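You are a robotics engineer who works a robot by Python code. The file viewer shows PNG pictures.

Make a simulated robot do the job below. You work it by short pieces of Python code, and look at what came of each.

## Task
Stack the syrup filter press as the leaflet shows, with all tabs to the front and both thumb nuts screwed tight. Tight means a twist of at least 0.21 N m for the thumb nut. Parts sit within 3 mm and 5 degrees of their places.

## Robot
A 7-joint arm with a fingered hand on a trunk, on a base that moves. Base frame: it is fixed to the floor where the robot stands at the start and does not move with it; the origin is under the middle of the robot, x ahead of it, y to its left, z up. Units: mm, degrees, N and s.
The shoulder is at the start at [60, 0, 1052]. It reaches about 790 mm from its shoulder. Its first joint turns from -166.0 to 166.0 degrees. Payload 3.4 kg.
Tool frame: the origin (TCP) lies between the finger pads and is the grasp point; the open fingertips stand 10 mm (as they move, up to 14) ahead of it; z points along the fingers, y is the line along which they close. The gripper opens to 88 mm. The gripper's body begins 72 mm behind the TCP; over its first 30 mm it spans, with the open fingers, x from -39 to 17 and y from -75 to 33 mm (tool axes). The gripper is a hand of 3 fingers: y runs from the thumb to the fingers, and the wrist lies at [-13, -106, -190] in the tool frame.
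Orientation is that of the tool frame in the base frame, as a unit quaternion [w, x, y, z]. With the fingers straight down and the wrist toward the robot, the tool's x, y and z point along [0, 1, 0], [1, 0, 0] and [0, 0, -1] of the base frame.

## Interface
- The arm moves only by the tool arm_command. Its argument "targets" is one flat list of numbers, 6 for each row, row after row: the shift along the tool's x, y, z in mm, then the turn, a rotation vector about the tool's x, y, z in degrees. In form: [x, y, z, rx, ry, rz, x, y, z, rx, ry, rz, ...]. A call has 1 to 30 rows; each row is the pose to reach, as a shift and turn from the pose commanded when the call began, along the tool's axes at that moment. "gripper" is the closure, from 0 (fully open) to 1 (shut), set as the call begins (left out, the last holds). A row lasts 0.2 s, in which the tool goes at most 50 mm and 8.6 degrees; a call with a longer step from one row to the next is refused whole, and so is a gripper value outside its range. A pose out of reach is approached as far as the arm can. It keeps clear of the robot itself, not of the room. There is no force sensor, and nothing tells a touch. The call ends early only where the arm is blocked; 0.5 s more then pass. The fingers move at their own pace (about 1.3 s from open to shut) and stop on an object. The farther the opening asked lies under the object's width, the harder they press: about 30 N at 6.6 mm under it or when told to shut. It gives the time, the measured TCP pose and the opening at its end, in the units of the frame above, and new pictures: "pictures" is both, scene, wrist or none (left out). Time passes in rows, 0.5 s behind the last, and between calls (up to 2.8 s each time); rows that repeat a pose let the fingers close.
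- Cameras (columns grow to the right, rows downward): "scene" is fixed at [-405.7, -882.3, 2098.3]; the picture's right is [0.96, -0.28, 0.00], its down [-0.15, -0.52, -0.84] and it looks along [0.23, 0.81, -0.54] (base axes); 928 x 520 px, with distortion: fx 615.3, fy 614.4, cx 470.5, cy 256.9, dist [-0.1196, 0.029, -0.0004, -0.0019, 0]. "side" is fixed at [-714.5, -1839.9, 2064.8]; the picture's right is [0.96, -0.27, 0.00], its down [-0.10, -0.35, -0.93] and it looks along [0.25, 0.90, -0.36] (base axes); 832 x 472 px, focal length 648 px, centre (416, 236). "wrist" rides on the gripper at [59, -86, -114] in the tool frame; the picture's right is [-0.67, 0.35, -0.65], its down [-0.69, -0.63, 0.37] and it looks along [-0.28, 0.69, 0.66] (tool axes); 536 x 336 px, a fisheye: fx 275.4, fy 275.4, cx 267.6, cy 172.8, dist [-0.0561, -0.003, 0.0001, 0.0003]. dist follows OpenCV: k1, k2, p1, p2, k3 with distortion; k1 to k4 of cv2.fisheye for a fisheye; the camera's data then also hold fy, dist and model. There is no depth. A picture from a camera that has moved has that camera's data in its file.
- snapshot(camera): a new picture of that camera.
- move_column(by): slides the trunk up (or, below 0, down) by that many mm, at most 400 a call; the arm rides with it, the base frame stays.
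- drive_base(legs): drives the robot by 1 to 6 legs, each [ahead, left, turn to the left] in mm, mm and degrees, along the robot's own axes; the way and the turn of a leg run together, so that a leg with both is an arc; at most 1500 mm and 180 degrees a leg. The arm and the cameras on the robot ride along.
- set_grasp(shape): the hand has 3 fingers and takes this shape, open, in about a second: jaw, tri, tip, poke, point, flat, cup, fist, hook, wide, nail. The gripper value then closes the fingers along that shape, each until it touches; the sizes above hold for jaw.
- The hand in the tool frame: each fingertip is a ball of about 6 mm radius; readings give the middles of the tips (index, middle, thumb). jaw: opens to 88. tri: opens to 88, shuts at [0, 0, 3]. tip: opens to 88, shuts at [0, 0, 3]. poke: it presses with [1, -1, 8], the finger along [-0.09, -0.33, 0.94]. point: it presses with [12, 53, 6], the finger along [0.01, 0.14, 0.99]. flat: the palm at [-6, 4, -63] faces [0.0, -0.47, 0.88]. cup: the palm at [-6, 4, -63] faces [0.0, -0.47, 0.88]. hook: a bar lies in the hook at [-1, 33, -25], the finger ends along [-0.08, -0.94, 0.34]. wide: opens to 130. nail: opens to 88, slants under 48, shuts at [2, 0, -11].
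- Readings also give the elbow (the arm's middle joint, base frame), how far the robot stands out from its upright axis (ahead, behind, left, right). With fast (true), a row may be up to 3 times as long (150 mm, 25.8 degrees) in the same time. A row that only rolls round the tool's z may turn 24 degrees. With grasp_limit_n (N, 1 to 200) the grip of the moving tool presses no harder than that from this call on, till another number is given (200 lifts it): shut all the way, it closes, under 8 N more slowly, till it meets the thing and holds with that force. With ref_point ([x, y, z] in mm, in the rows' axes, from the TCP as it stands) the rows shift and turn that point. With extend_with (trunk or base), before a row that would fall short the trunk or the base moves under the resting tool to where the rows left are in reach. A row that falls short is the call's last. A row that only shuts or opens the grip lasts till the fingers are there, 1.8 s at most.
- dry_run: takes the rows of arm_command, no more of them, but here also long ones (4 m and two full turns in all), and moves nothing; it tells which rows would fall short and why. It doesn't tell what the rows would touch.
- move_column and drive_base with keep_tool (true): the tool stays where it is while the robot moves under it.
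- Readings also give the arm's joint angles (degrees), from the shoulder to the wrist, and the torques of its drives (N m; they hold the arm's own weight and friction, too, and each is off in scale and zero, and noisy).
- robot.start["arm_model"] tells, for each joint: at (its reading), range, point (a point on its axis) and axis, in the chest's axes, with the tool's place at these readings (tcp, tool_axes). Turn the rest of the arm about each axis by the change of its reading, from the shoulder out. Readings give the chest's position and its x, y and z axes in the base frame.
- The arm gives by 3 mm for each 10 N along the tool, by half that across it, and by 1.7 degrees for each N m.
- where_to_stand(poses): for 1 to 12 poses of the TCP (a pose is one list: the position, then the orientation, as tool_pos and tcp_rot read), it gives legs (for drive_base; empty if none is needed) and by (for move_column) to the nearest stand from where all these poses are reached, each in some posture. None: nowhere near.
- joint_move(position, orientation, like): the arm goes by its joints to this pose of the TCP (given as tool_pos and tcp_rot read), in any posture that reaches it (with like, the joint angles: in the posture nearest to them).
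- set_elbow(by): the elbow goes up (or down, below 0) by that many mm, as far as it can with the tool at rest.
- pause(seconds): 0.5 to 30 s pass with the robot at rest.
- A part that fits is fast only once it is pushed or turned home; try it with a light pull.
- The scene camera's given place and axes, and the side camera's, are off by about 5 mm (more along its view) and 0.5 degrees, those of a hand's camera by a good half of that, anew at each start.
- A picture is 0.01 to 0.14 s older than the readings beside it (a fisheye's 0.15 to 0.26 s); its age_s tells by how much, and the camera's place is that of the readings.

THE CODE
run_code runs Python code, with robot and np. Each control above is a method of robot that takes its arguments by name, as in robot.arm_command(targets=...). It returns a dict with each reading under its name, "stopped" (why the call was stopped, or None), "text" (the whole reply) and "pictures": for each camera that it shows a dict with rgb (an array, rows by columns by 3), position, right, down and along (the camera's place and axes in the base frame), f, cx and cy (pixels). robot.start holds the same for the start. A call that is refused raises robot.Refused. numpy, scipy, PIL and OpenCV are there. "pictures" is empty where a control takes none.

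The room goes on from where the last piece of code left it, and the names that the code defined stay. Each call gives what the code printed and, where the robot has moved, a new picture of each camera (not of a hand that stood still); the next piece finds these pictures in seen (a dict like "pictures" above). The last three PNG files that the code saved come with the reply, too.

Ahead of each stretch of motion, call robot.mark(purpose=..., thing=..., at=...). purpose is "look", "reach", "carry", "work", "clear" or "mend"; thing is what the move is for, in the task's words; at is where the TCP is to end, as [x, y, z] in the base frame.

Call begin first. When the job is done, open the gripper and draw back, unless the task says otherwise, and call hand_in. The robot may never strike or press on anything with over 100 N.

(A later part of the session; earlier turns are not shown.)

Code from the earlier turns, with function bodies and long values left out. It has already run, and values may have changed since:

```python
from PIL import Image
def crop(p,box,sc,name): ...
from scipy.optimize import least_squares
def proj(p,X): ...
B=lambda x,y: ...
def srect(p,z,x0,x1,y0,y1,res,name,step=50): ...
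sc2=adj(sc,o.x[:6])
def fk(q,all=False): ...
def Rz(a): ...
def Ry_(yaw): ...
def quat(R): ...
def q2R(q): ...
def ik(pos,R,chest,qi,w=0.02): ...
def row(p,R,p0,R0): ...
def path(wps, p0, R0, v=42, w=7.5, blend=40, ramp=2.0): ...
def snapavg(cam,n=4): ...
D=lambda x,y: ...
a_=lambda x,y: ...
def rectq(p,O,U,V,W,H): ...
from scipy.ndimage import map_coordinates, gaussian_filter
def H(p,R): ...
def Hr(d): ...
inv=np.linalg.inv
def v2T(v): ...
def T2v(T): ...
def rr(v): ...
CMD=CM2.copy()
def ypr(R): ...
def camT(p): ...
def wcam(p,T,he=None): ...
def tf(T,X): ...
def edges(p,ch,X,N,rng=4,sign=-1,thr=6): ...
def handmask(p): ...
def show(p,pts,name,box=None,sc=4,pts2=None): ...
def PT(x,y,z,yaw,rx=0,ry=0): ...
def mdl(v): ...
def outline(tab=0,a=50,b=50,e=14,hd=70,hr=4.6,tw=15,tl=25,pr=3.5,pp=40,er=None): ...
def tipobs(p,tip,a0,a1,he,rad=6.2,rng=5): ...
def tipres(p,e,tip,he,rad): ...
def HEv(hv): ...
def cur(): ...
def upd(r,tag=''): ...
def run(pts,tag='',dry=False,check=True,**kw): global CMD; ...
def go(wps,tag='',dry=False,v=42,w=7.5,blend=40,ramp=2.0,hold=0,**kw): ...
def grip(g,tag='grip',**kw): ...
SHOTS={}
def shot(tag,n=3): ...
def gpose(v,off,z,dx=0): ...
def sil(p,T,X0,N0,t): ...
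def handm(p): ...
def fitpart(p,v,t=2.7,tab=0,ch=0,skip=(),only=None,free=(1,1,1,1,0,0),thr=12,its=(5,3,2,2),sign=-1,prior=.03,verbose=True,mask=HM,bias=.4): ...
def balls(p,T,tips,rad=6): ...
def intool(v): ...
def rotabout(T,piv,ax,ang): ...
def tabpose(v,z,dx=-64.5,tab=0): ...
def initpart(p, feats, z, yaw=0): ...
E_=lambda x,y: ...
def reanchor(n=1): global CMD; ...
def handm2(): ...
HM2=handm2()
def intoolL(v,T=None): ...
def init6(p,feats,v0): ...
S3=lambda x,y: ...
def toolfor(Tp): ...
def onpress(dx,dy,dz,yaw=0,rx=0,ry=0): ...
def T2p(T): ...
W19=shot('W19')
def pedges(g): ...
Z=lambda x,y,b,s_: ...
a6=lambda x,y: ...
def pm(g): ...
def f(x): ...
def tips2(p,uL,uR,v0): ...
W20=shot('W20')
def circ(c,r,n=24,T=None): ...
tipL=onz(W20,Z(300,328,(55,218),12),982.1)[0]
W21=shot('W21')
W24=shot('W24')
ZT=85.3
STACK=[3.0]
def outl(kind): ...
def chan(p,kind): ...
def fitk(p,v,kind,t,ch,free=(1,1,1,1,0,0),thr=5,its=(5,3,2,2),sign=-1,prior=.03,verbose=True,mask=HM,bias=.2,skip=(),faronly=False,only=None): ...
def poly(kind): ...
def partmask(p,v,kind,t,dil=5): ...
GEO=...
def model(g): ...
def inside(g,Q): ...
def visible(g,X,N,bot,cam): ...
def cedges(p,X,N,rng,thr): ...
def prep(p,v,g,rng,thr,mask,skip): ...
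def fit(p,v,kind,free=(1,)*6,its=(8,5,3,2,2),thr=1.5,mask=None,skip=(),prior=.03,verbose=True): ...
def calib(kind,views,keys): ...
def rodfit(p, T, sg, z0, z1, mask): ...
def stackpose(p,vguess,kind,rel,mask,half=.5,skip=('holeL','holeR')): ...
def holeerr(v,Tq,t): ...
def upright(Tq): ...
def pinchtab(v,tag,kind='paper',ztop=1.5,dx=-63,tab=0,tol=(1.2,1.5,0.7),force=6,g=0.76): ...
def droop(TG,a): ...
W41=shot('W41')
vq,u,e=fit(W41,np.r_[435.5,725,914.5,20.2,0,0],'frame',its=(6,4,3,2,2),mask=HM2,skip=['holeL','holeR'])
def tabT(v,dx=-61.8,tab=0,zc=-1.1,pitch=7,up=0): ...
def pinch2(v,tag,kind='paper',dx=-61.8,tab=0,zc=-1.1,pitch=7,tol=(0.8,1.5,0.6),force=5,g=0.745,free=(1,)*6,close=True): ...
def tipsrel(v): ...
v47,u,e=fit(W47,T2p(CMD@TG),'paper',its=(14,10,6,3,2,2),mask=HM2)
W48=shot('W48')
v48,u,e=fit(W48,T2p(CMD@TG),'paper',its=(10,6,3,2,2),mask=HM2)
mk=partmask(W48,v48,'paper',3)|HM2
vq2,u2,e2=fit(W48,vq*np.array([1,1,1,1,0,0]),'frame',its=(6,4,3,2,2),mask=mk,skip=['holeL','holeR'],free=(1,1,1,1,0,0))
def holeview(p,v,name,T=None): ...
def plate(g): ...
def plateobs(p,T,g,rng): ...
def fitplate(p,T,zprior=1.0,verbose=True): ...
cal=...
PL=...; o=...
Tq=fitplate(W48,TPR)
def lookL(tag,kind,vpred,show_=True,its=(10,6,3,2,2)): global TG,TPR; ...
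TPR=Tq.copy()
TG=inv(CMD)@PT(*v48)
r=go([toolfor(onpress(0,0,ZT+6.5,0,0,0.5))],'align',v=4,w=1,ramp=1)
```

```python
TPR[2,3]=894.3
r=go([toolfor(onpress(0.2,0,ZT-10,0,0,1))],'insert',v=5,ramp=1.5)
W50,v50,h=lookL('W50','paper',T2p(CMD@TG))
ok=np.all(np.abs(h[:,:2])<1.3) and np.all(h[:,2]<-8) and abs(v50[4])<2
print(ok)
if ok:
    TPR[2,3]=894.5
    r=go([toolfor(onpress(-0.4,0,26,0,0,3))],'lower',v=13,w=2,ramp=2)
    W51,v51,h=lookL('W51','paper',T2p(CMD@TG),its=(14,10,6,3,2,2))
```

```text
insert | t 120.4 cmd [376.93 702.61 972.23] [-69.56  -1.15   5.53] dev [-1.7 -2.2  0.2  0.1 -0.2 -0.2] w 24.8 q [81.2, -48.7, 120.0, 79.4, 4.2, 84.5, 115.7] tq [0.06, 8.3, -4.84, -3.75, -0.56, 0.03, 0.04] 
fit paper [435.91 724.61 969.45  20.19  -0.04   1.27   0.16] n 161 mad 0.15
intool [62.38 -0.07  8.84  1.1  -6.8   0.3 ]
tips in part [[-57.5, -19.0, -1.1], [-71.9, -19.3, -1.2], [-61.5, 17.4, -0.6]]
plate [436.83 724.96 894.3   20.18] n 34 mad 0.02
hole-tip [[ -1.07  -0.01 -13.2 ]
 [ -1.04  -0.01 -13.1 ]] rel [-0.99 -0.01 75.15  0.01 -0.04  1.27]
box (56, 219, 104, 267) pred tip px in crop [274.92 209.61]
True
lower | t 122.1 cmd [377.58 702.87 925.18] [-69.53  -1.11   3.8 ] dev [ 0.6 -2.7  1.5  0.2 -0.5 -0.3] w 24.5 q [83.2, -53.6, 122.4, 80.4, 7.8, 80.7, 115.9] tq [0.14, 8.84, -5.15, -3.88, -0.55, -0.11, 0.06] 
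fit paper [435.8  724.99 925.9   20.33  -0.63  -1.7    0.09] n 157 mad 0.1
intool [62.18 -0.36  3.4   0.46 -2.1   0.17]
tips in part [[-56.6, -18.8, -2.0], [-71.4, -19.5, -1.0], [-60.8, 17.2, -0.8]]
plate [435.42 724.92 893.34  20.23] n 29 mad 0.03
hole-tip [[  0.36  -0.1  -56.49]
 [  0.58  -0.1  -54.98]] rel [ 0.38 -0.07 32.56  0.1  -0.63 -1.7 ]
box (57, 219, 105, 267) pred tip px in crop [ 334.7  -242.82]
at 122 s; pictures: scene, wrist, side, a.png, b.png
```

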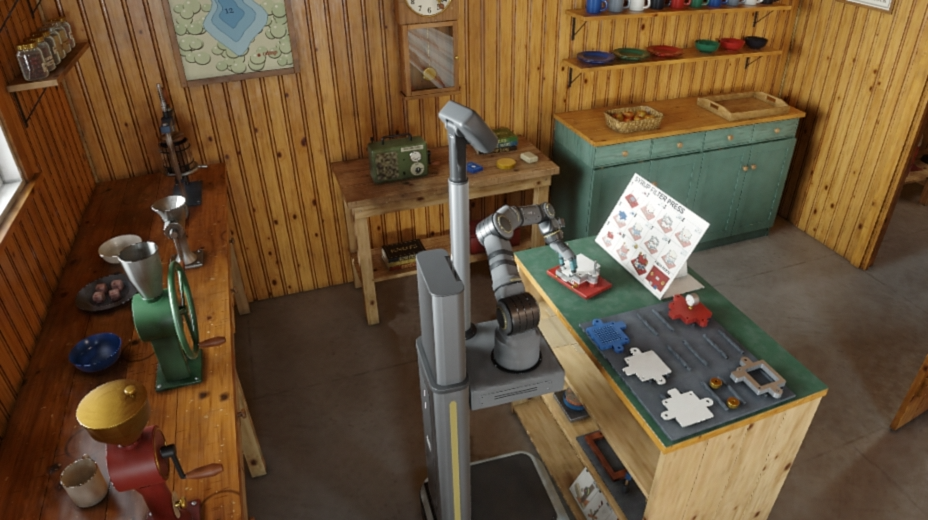

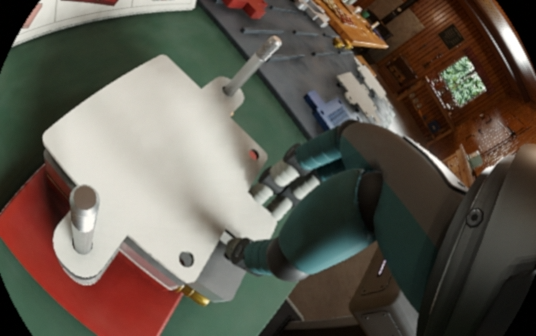

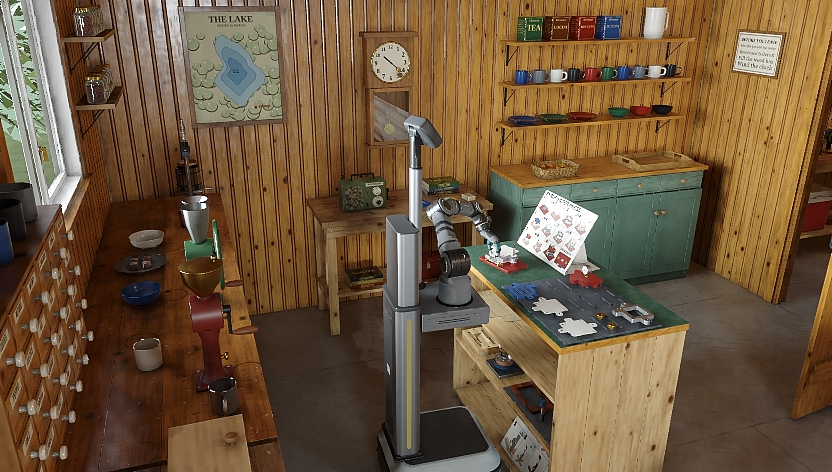

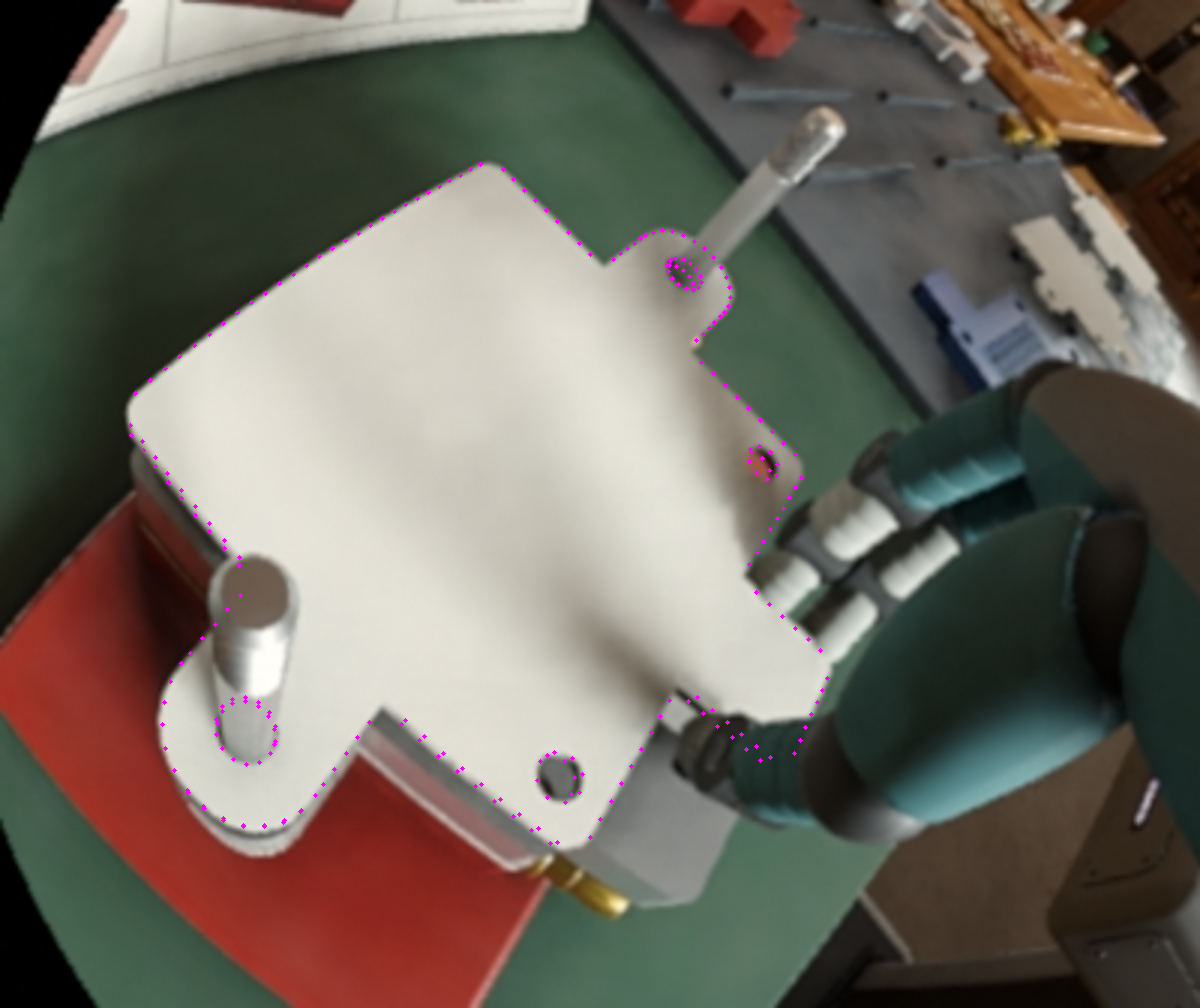

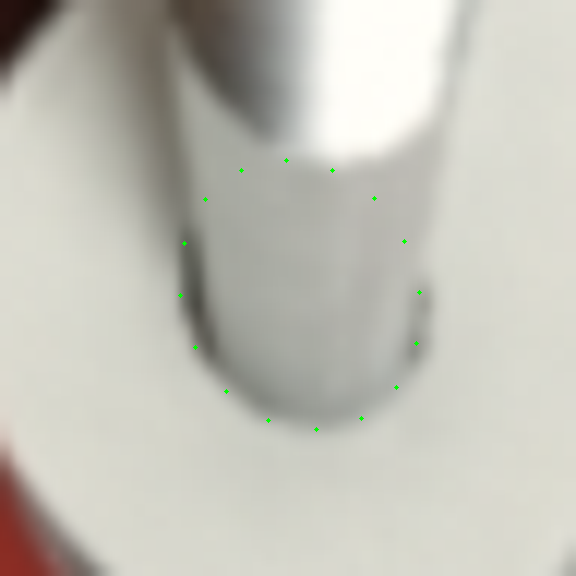

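```python
TPR[2,3]=894.2
r=go([toolfor(onpress(0,0,24.8,0,0,2.2))],'lay',v=5,w=2,ramp=1.2)
robot.mark(purpose='clear',thing='second filter paper',at=[370,700,1005])
r=grip(0.56)
W52=shot('W52'); v52,u,e=fit(W52,[435.6,725,916.3,20.3,0,0],'paper',its=(10,6,3,2,2),mask=HM2)
Tq=fitplate(W52,TPR); print(T2p(inv(Tq)@PT(*v52)))
show(W52,u,'a.png',(0,0,400,336),3)
# blue plate from earlier views
vB=init6(W41,[((0,68,0),S3(962,384)),((0,-68,0),S3(848,458)),((-41,41,0),S3(903,342)),((-41,-41,0),S3(831,378))],[389,411,888,183,0,0]); print(vB)
```

```text
lay | t 123.4 cmd [377.26 702.93 922.51] [-69.59  -0.46  -0.1 ] dev [ 0.4  0.2  2.5  0.3 -0.1 -0.3] w 24.8 q [87.2, -53.5, 125.5, 77.0, 7.8, 84.1, 113.5] tq [0.02, 8.59, -3.6, -2.79, -0.21, 0.26, -0.05] 
grip | t 124.9 cmd [377.26 702.93 922.51] [-69.59  -0.46  -0.1 ] dev [-0.6 -1.9  2.5  0.3 -0.1 -0.3] w 39.8 q [87.2, -53.4, 125.5, 77.1, 7.8, 84.1, 113.5] tq [-0.34, 8.31, -3.19, -3.47, 0.09, 0.03, -0.03] 
[[4.8, 26.7, 3.3], [-8.8, 25.8, 2.4], [-0.1, -28.0, 1.5]]
fit paper [435.3  725.02 915.96  20.52  -0.05   0.32  -0.17] n 169 mad 0.29
plate [435.7  725.3  893.22  20.13] n 29 mad 0.03
[-0.48 -0.12 22.73  0.39 -0.05  0.32]
init res 0.2367861939446243
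[393.07 391.17 864.51 182.36   2.33   0.05]
at 125 s; pictures: scene, wrist, side, a.png
```

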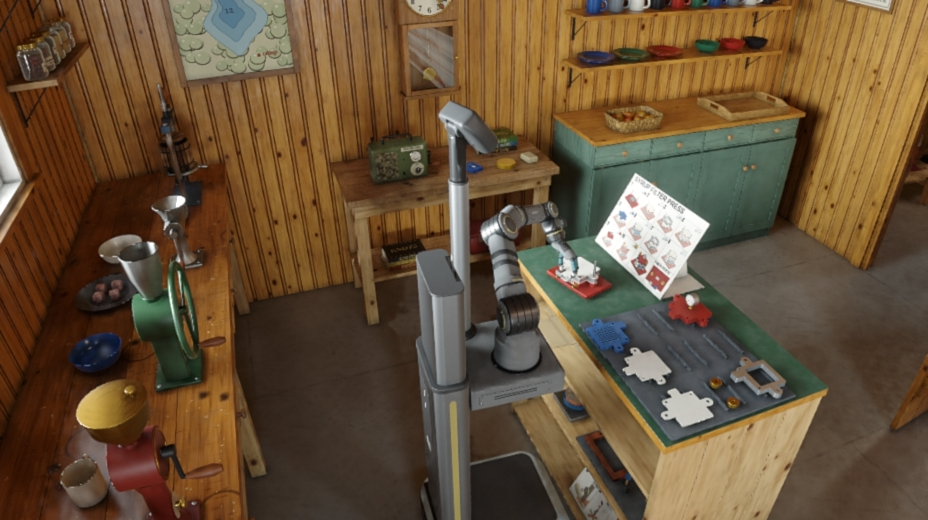

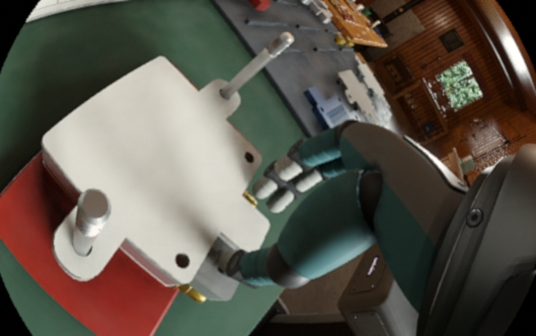

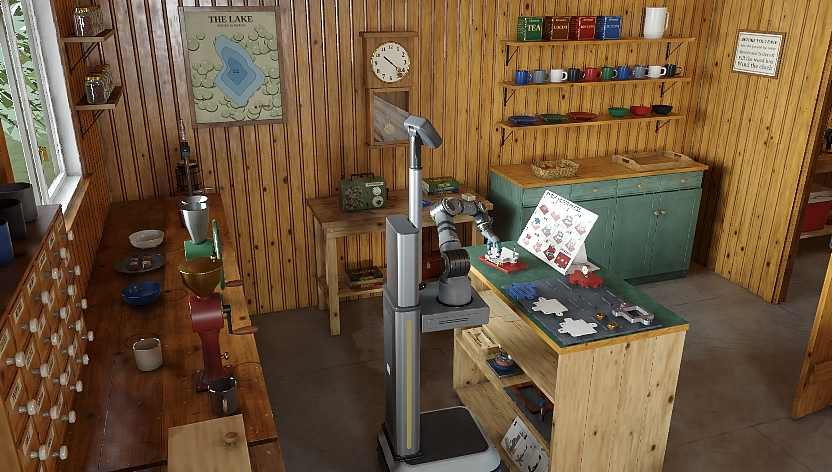

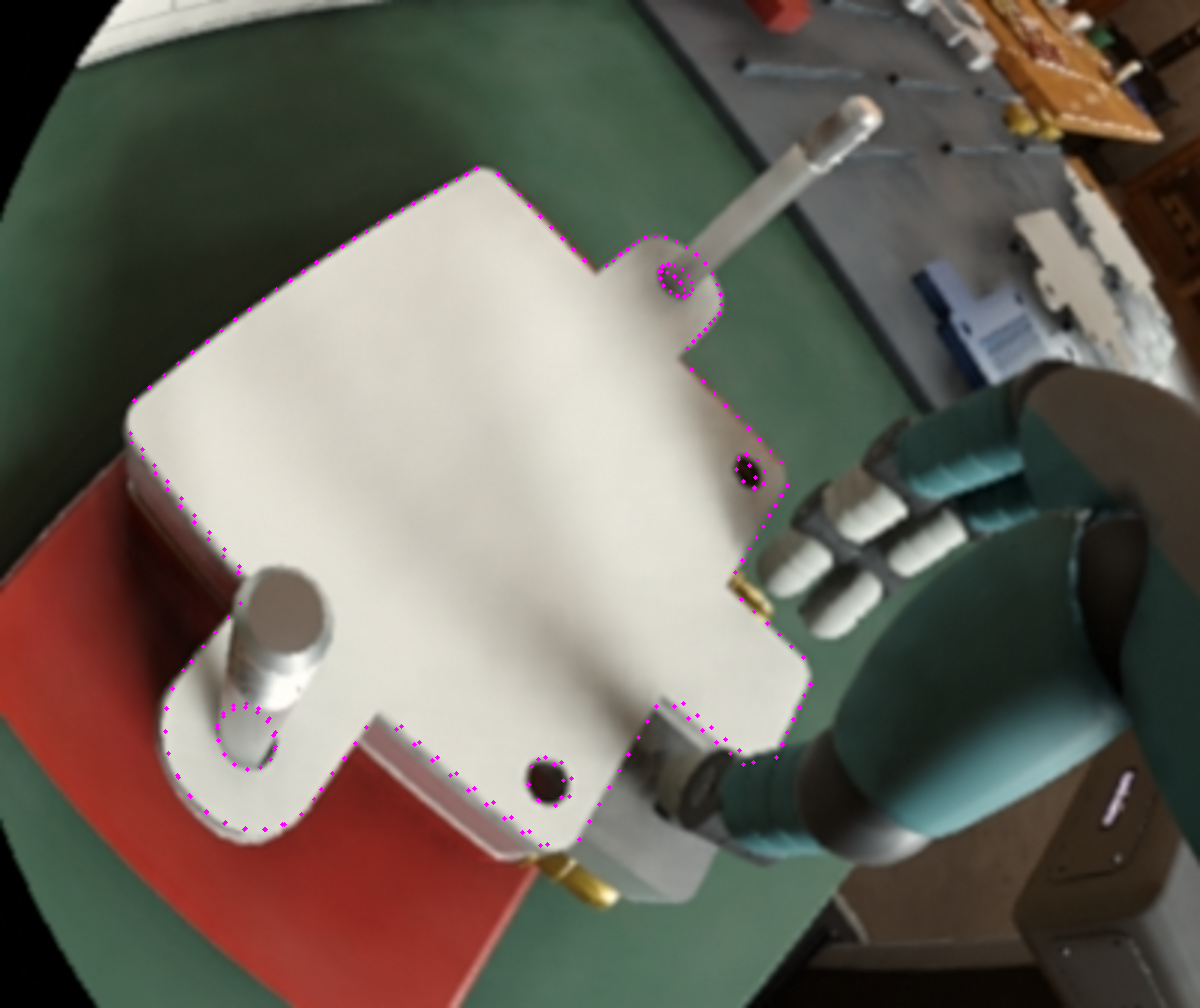

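```python
STACK.append(3.0); V_P2=v52.copy()
vB=initpart(W41,[((0,68),S3(962,384)),((0,-68),S3(848,458)),((-41,41),S3(903,342)),((-41,-41),S3(831,378))],888,183); print(vB)
vB=initpart(sc2,[((0,68),B(316,470)),((0,-68),B(228,367))],888,183); print(vB)
vB=np.array([387,410,888,183,0,0.])
pg,Rg=tabT(vB,tab=-28,zc=-4,pitch=0,up=35); print(pg)
p,R=cur()
robot.mark(purpose='reach',thing='blue plate',at=[float(pg[0]),float(pg[1]),887])
wps=[(p+[-5,-2,45],Ry_(-68)),([372,680,1005],Ry_(-52)),([470,530,990],Ry_(15)),([pg[0]+5,pg[1]+10,955],Ry_(75)),(pg,Rg)]
d=go(wps,'preB',blend=35,dry=True,w=8.3)
```

```text
[388.46 426.9  888.   182.47   0.     0.  ]
[381.44 399.57 888.   183.5    0.     0.  ]
[447.25 441.2  921.9 ]
DRY 23 every row is in reach
fingertips at the last pose, as now bent (base frame): [[440.0, 465.0, 918.0], [454.0, 466.0, 919.0], [448.0, 411.0, 920.0]]
at 125 s; pictures: scene, wrist, side
```

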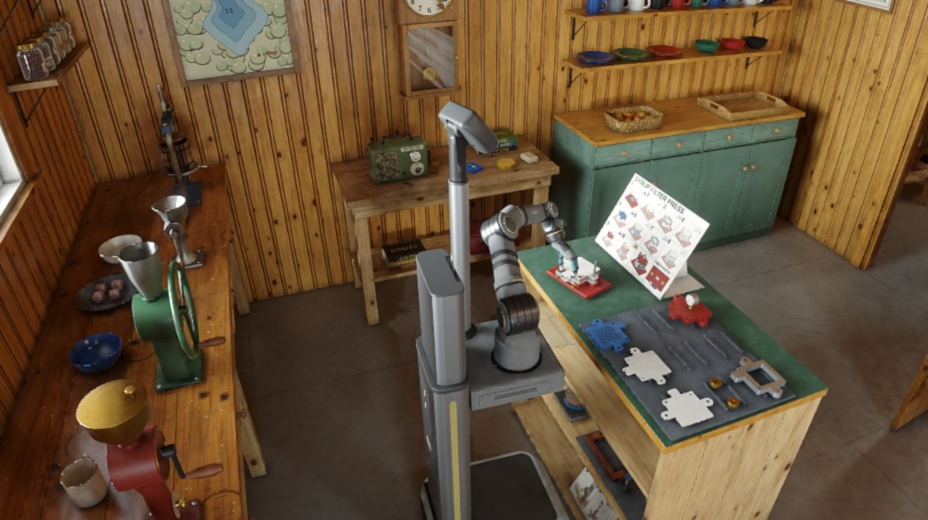

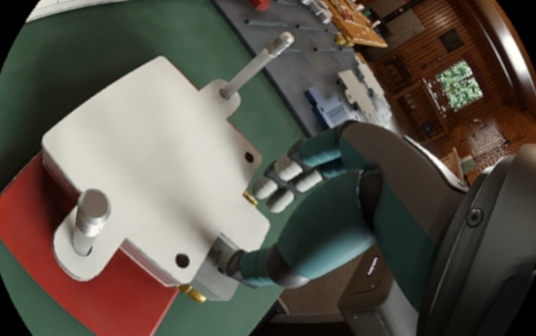

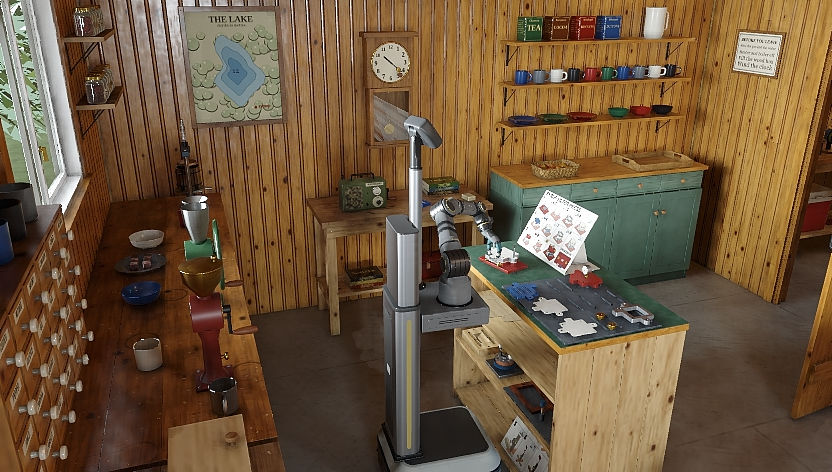

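```python
r=go(wps,'preB',blend=35,w=8.3,gripper=0.5)
W53=shot('W53'); crop(W53,(0,0,536,336),2.4,'a.png')
srect(W53,888,290,500,300,530,0.2,'b.png',step=20)
```

```text
preB | t 130.6 cmd [447.25 441.2  921.9 ] [93.  0.  0.] dev [-0.3 -2.5  0.9  0.1 -0.5 -0.3] w 43.6 q [67.7, 81.3, 95.1, 108.7, -50.2, 69.3, -56.5] tq [-0.37, -6.88, 7.62, -0.8, 0.4, -0.25, 0.05]
at 131 s; pictures: scene, wrist, side, a.png, b.png
```

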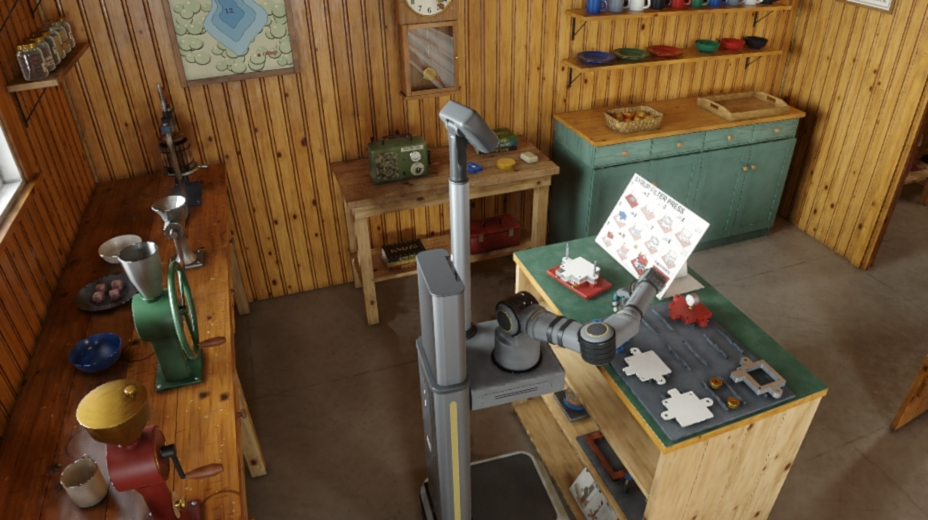

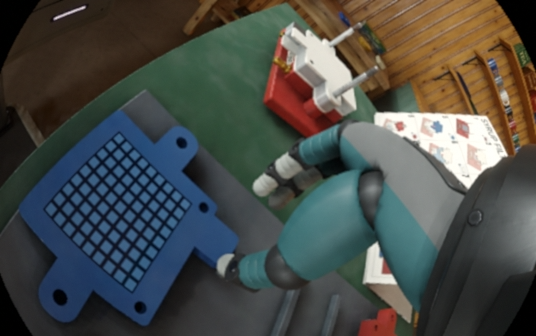

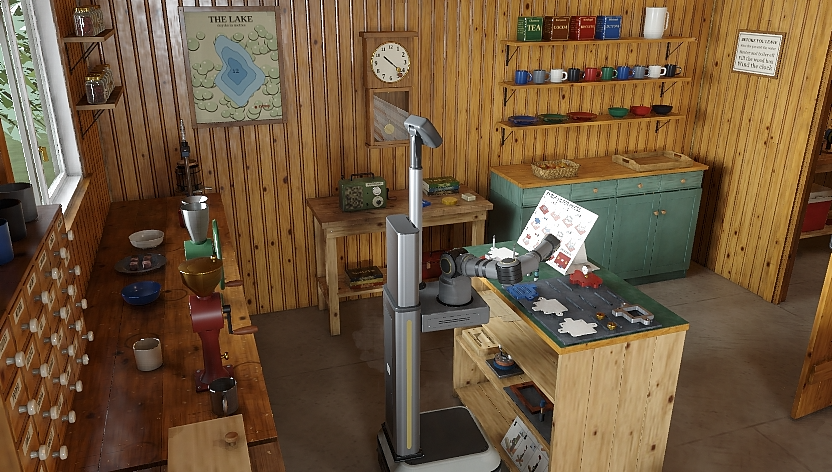

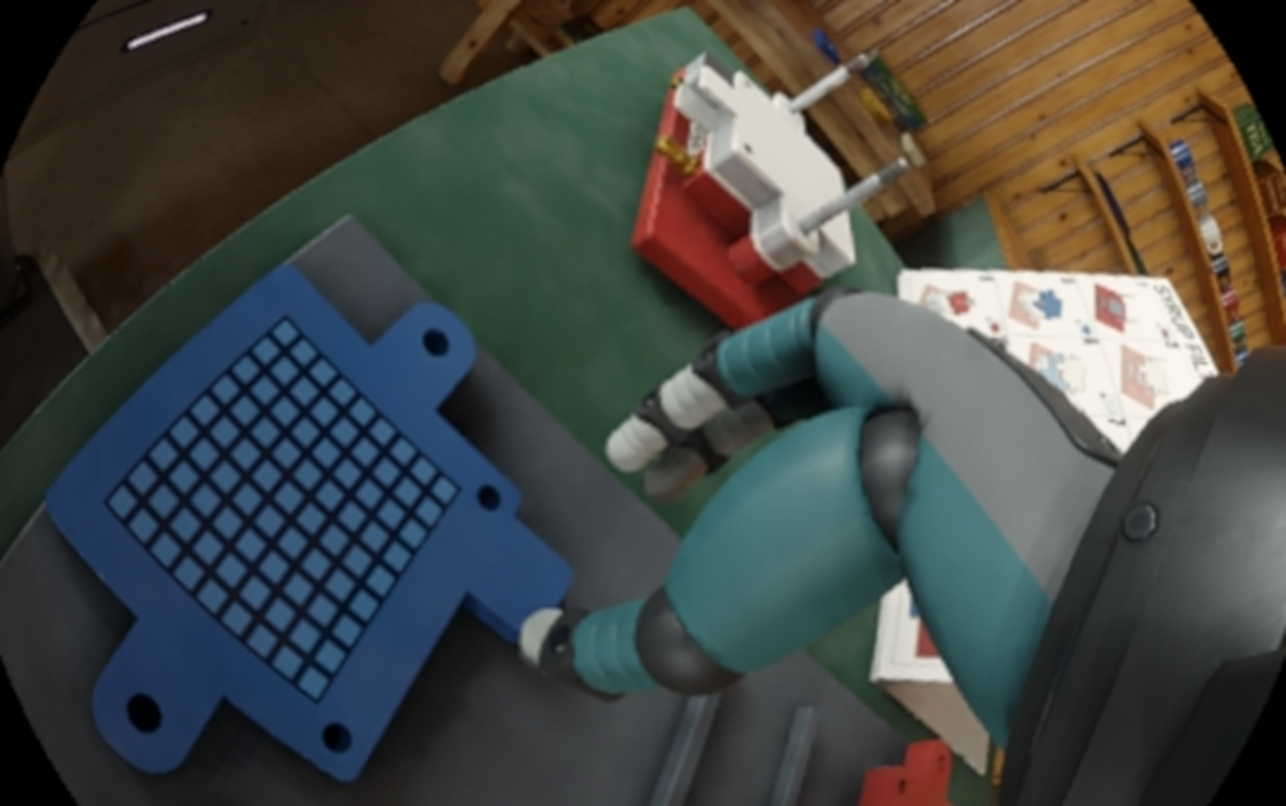

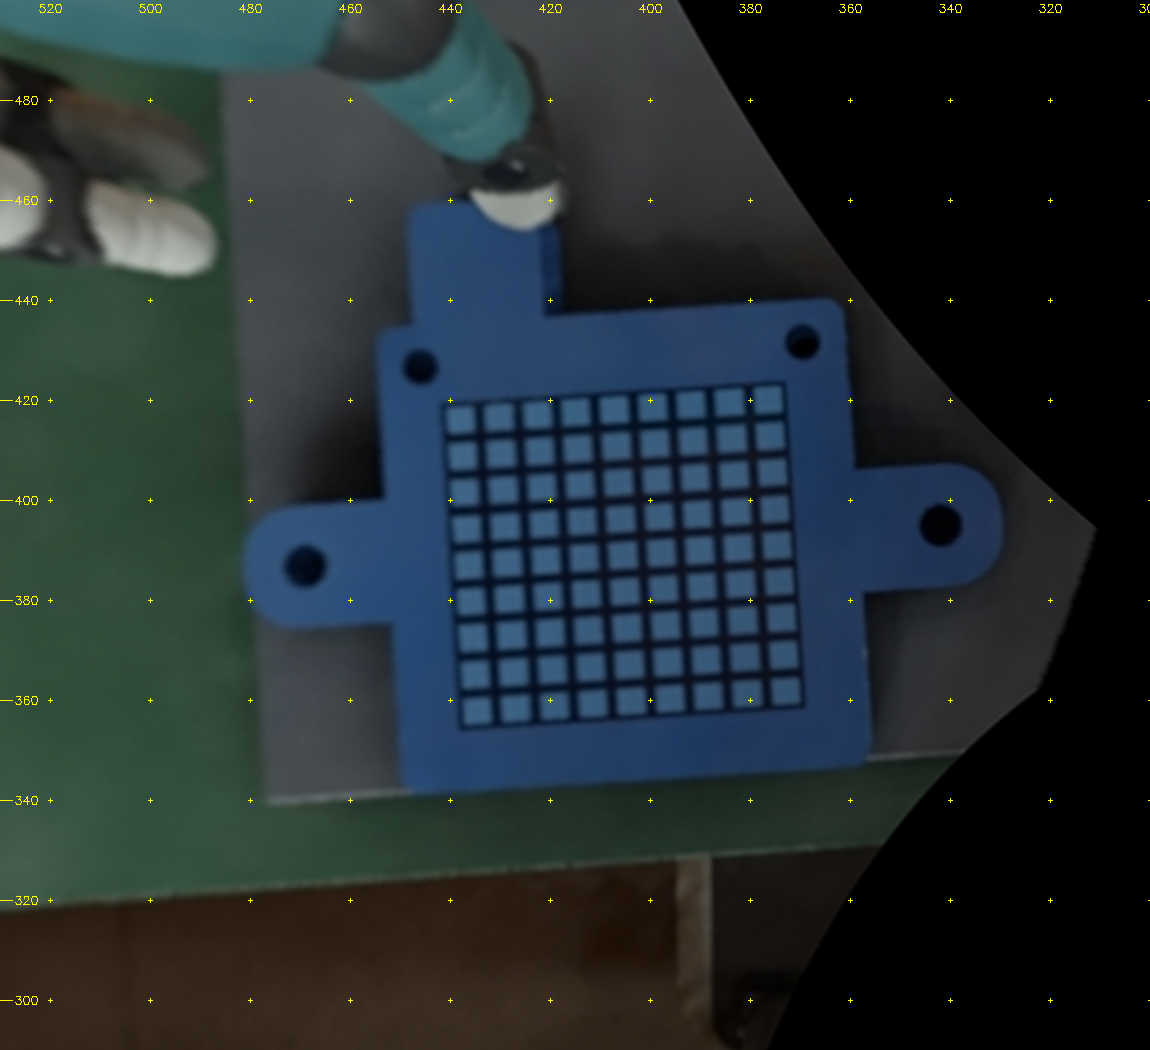

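```python
vb,u,e=fit(W53,[390,410,879,183.6,0,0],'blue',mask=HM2,free=(1,1,1,1,0,0),its=(12,8,5,3,2,2))
show(W53,u,'a.png',(0,0,536,336),2.5)
Image.fromarray(W53['rgb']).resize((1340,840),Image.BICUBIC).save('b.png')
```

```text
fit blue [390.5  408.89 878.38 183.69   0.     0.     0.55] n 164 mad 0.18
at 131 s; pictures: a.png, b.png
```

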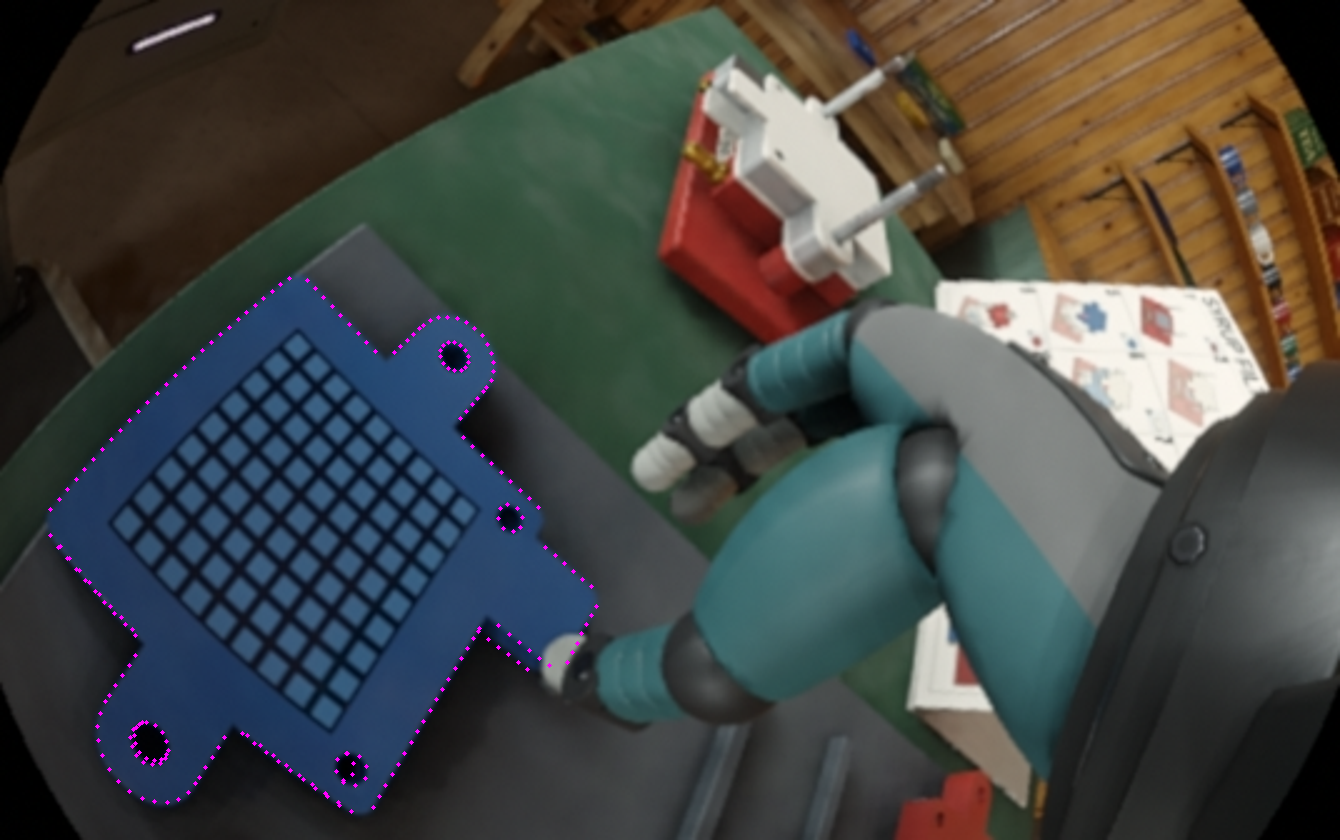

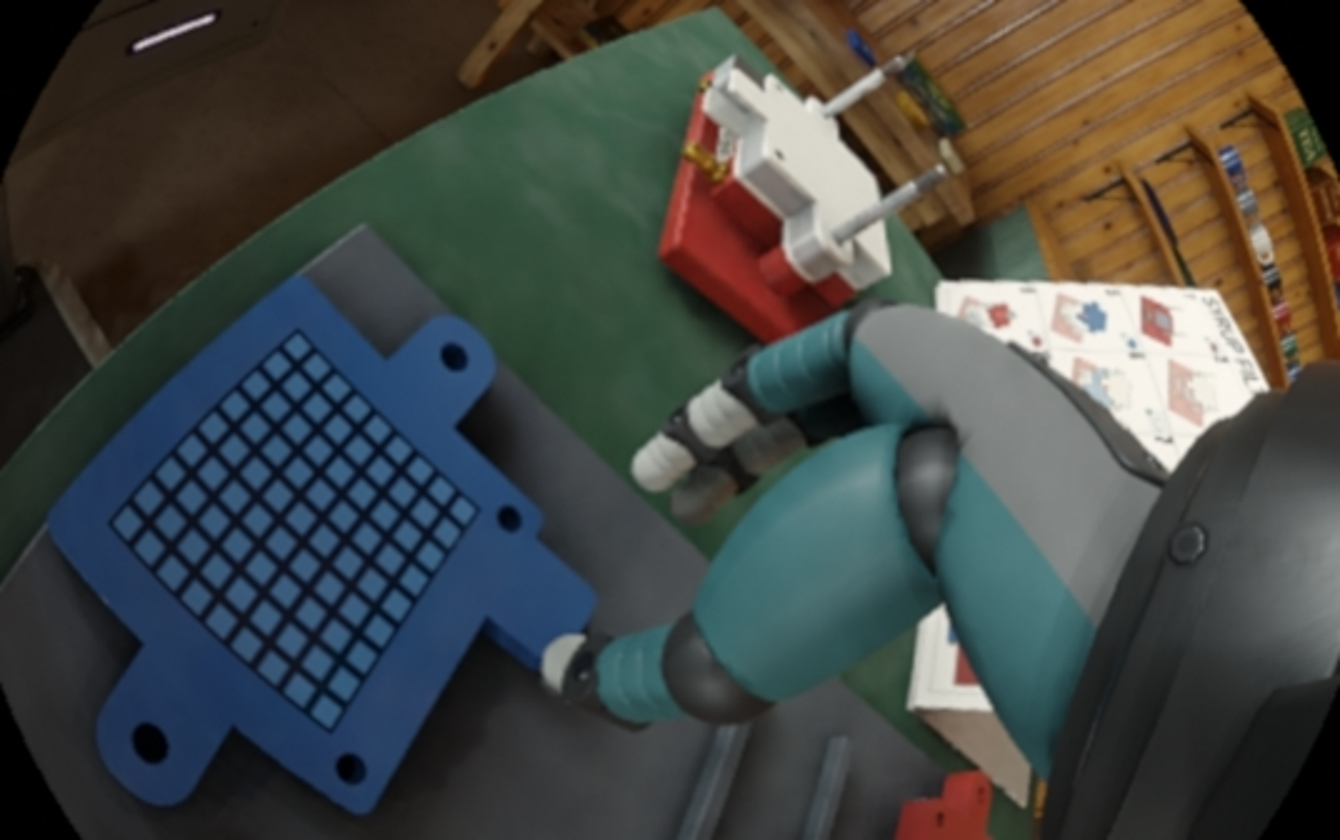

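```python
calib('blue',[(W53,vb,HM2)],['t','tab','tw','tl'])
print(list(SHOTS.keys()))
for k,p in SHOTS.items():
    try:
        u=proj(p,np.array([[390,409,878.]]))[0]; d=np.array([390,409,878.])-p['position']
        if 0<u[0]<536 and 0<u[1]<336 and d@p['along']>0: print(k,u.round(),np.linalg.norm(d).round(),(d/np.linalg.norm(d)).round(2))
    except Exception as ex: print(k,ex)
Image.fromarray(W53['rgb']).crop((130,180,290,336)).resize((1120,1092),Image.BICUBIC).point(lambda x:min(255,int(x*1.8))).save('a.png')
```

```text
[[390.62 408.95 878.24 183.71   0.05  -0.78]] {'t': 10.61, 'tab': -28.07, 'tw': 13.96, 'tl': 25.98, 'bias': 0.67} 0.07993570615710112
['W1', 'W2', 'W3', 'W4', 'W5', 'W6', 'W7', 'W8', 'W9', 'W10', 'W11', 'W12', 'W13', 'W14', 'W15', 'W16', 'W17', 'W18', 'W19', 'W20', 'W21', 'W22', 'W23', 'W24', 'W25', 'W26', 'W27', 'W28', 'W29', 'W30', 'W31', 'W32', 'W33', 'W34', 'W35', 'W36', 'W37', 'W38', 'W39', 'atA', 'gripA', 'W41', 'W43', 'atA2', 'fixA2', 'gripA2', 'W45', 'W46', 'W47', 'W48', 'W49', 'W50', 'W51', 'W52', 'W53']
W19 [302. 139.] 450.0 [ 0.06 -0.84 -0.53]
W20 [328. 151.] 452.0 [ 0.02 -0.86 -0.51]
W21 [336. 145.] 444.0 [ 0.02 -0.88 -0.48]
W22 [369. 119.] 413.0 [ 0.03 -0.94 -0.35]
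W23 [357. 125.] 417.0 [-0.02 -0.95 -0.31]
W24 [357. 125.] 417.0 [-0.02 -0.95 -0.31]
W39 [330. 307.] 232.0 [-0.69 -0.42 -0.59]
atA [354. 304.] 221.0 [-0.72 -0.45 -0.52]
gripA [354. 304.] 221.0 [-0.72 -0.45 -0.52]
W41 [305. 139.] 450.0 [ 0.06 -0.85 -0.53]
W47 [275. 218.] 348.0 [-0.1 -0.7 -0.7]
W48 [323. 150.] 456.0 [ 0.01 -0.86 -0.51]
W49 [322. 149.] 452.0 [ 0.   -0.86 -0.5 ]
W50 [328. 144.] 444.0 [ 0.   -0.88 -0.47]
W51 [348. 129.] 425.0 [-0.01 -0.92 -0.38]
W52 [347. 127.] 424.0 [-0.02 -0.93 -0.37]
W53 [122. 209.] 167.0 [-0.03  0.33 -0.94]
at 131 s; pictures: a.png
```

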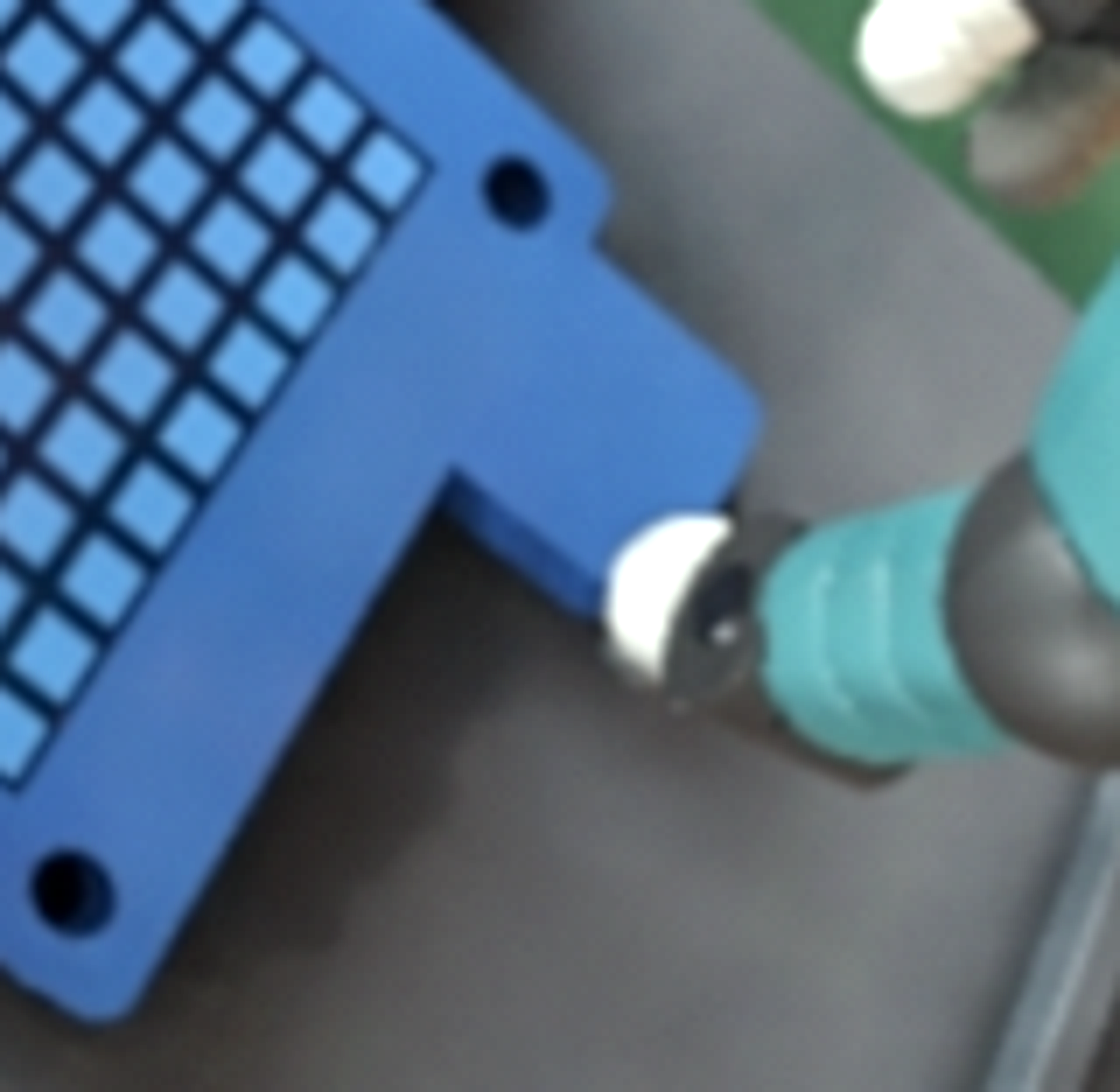

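```python
ims=[]
for k in ['atA','W39','W47','W22','W51','W19']:
    p=SHOTS[k]; u=proj(p,np.array([[390,409,875.]]))[0]; d=np.linalg.norm(np.array([390,409,878.])-p['position']); r=275*95/d
    im=Image.fromarray(p['rgb']).crop((int(u[0]-r),int(u[1]-r*.75),int(u[0]+r),int(u[1]+r*.75))).resize((640,480),Image.BICUBIC).point(lambda x:min(255,int(255*(x/255)**.6)))
    ims.append(np.array(im))
Image.fromarray(np.vstack([np.hstack(ims[:2]),np.hstack(ims[2:4]),np.hstack(ims[4:])])).save('a.png')
```

```text
at 131 s; pictures: a.png
```

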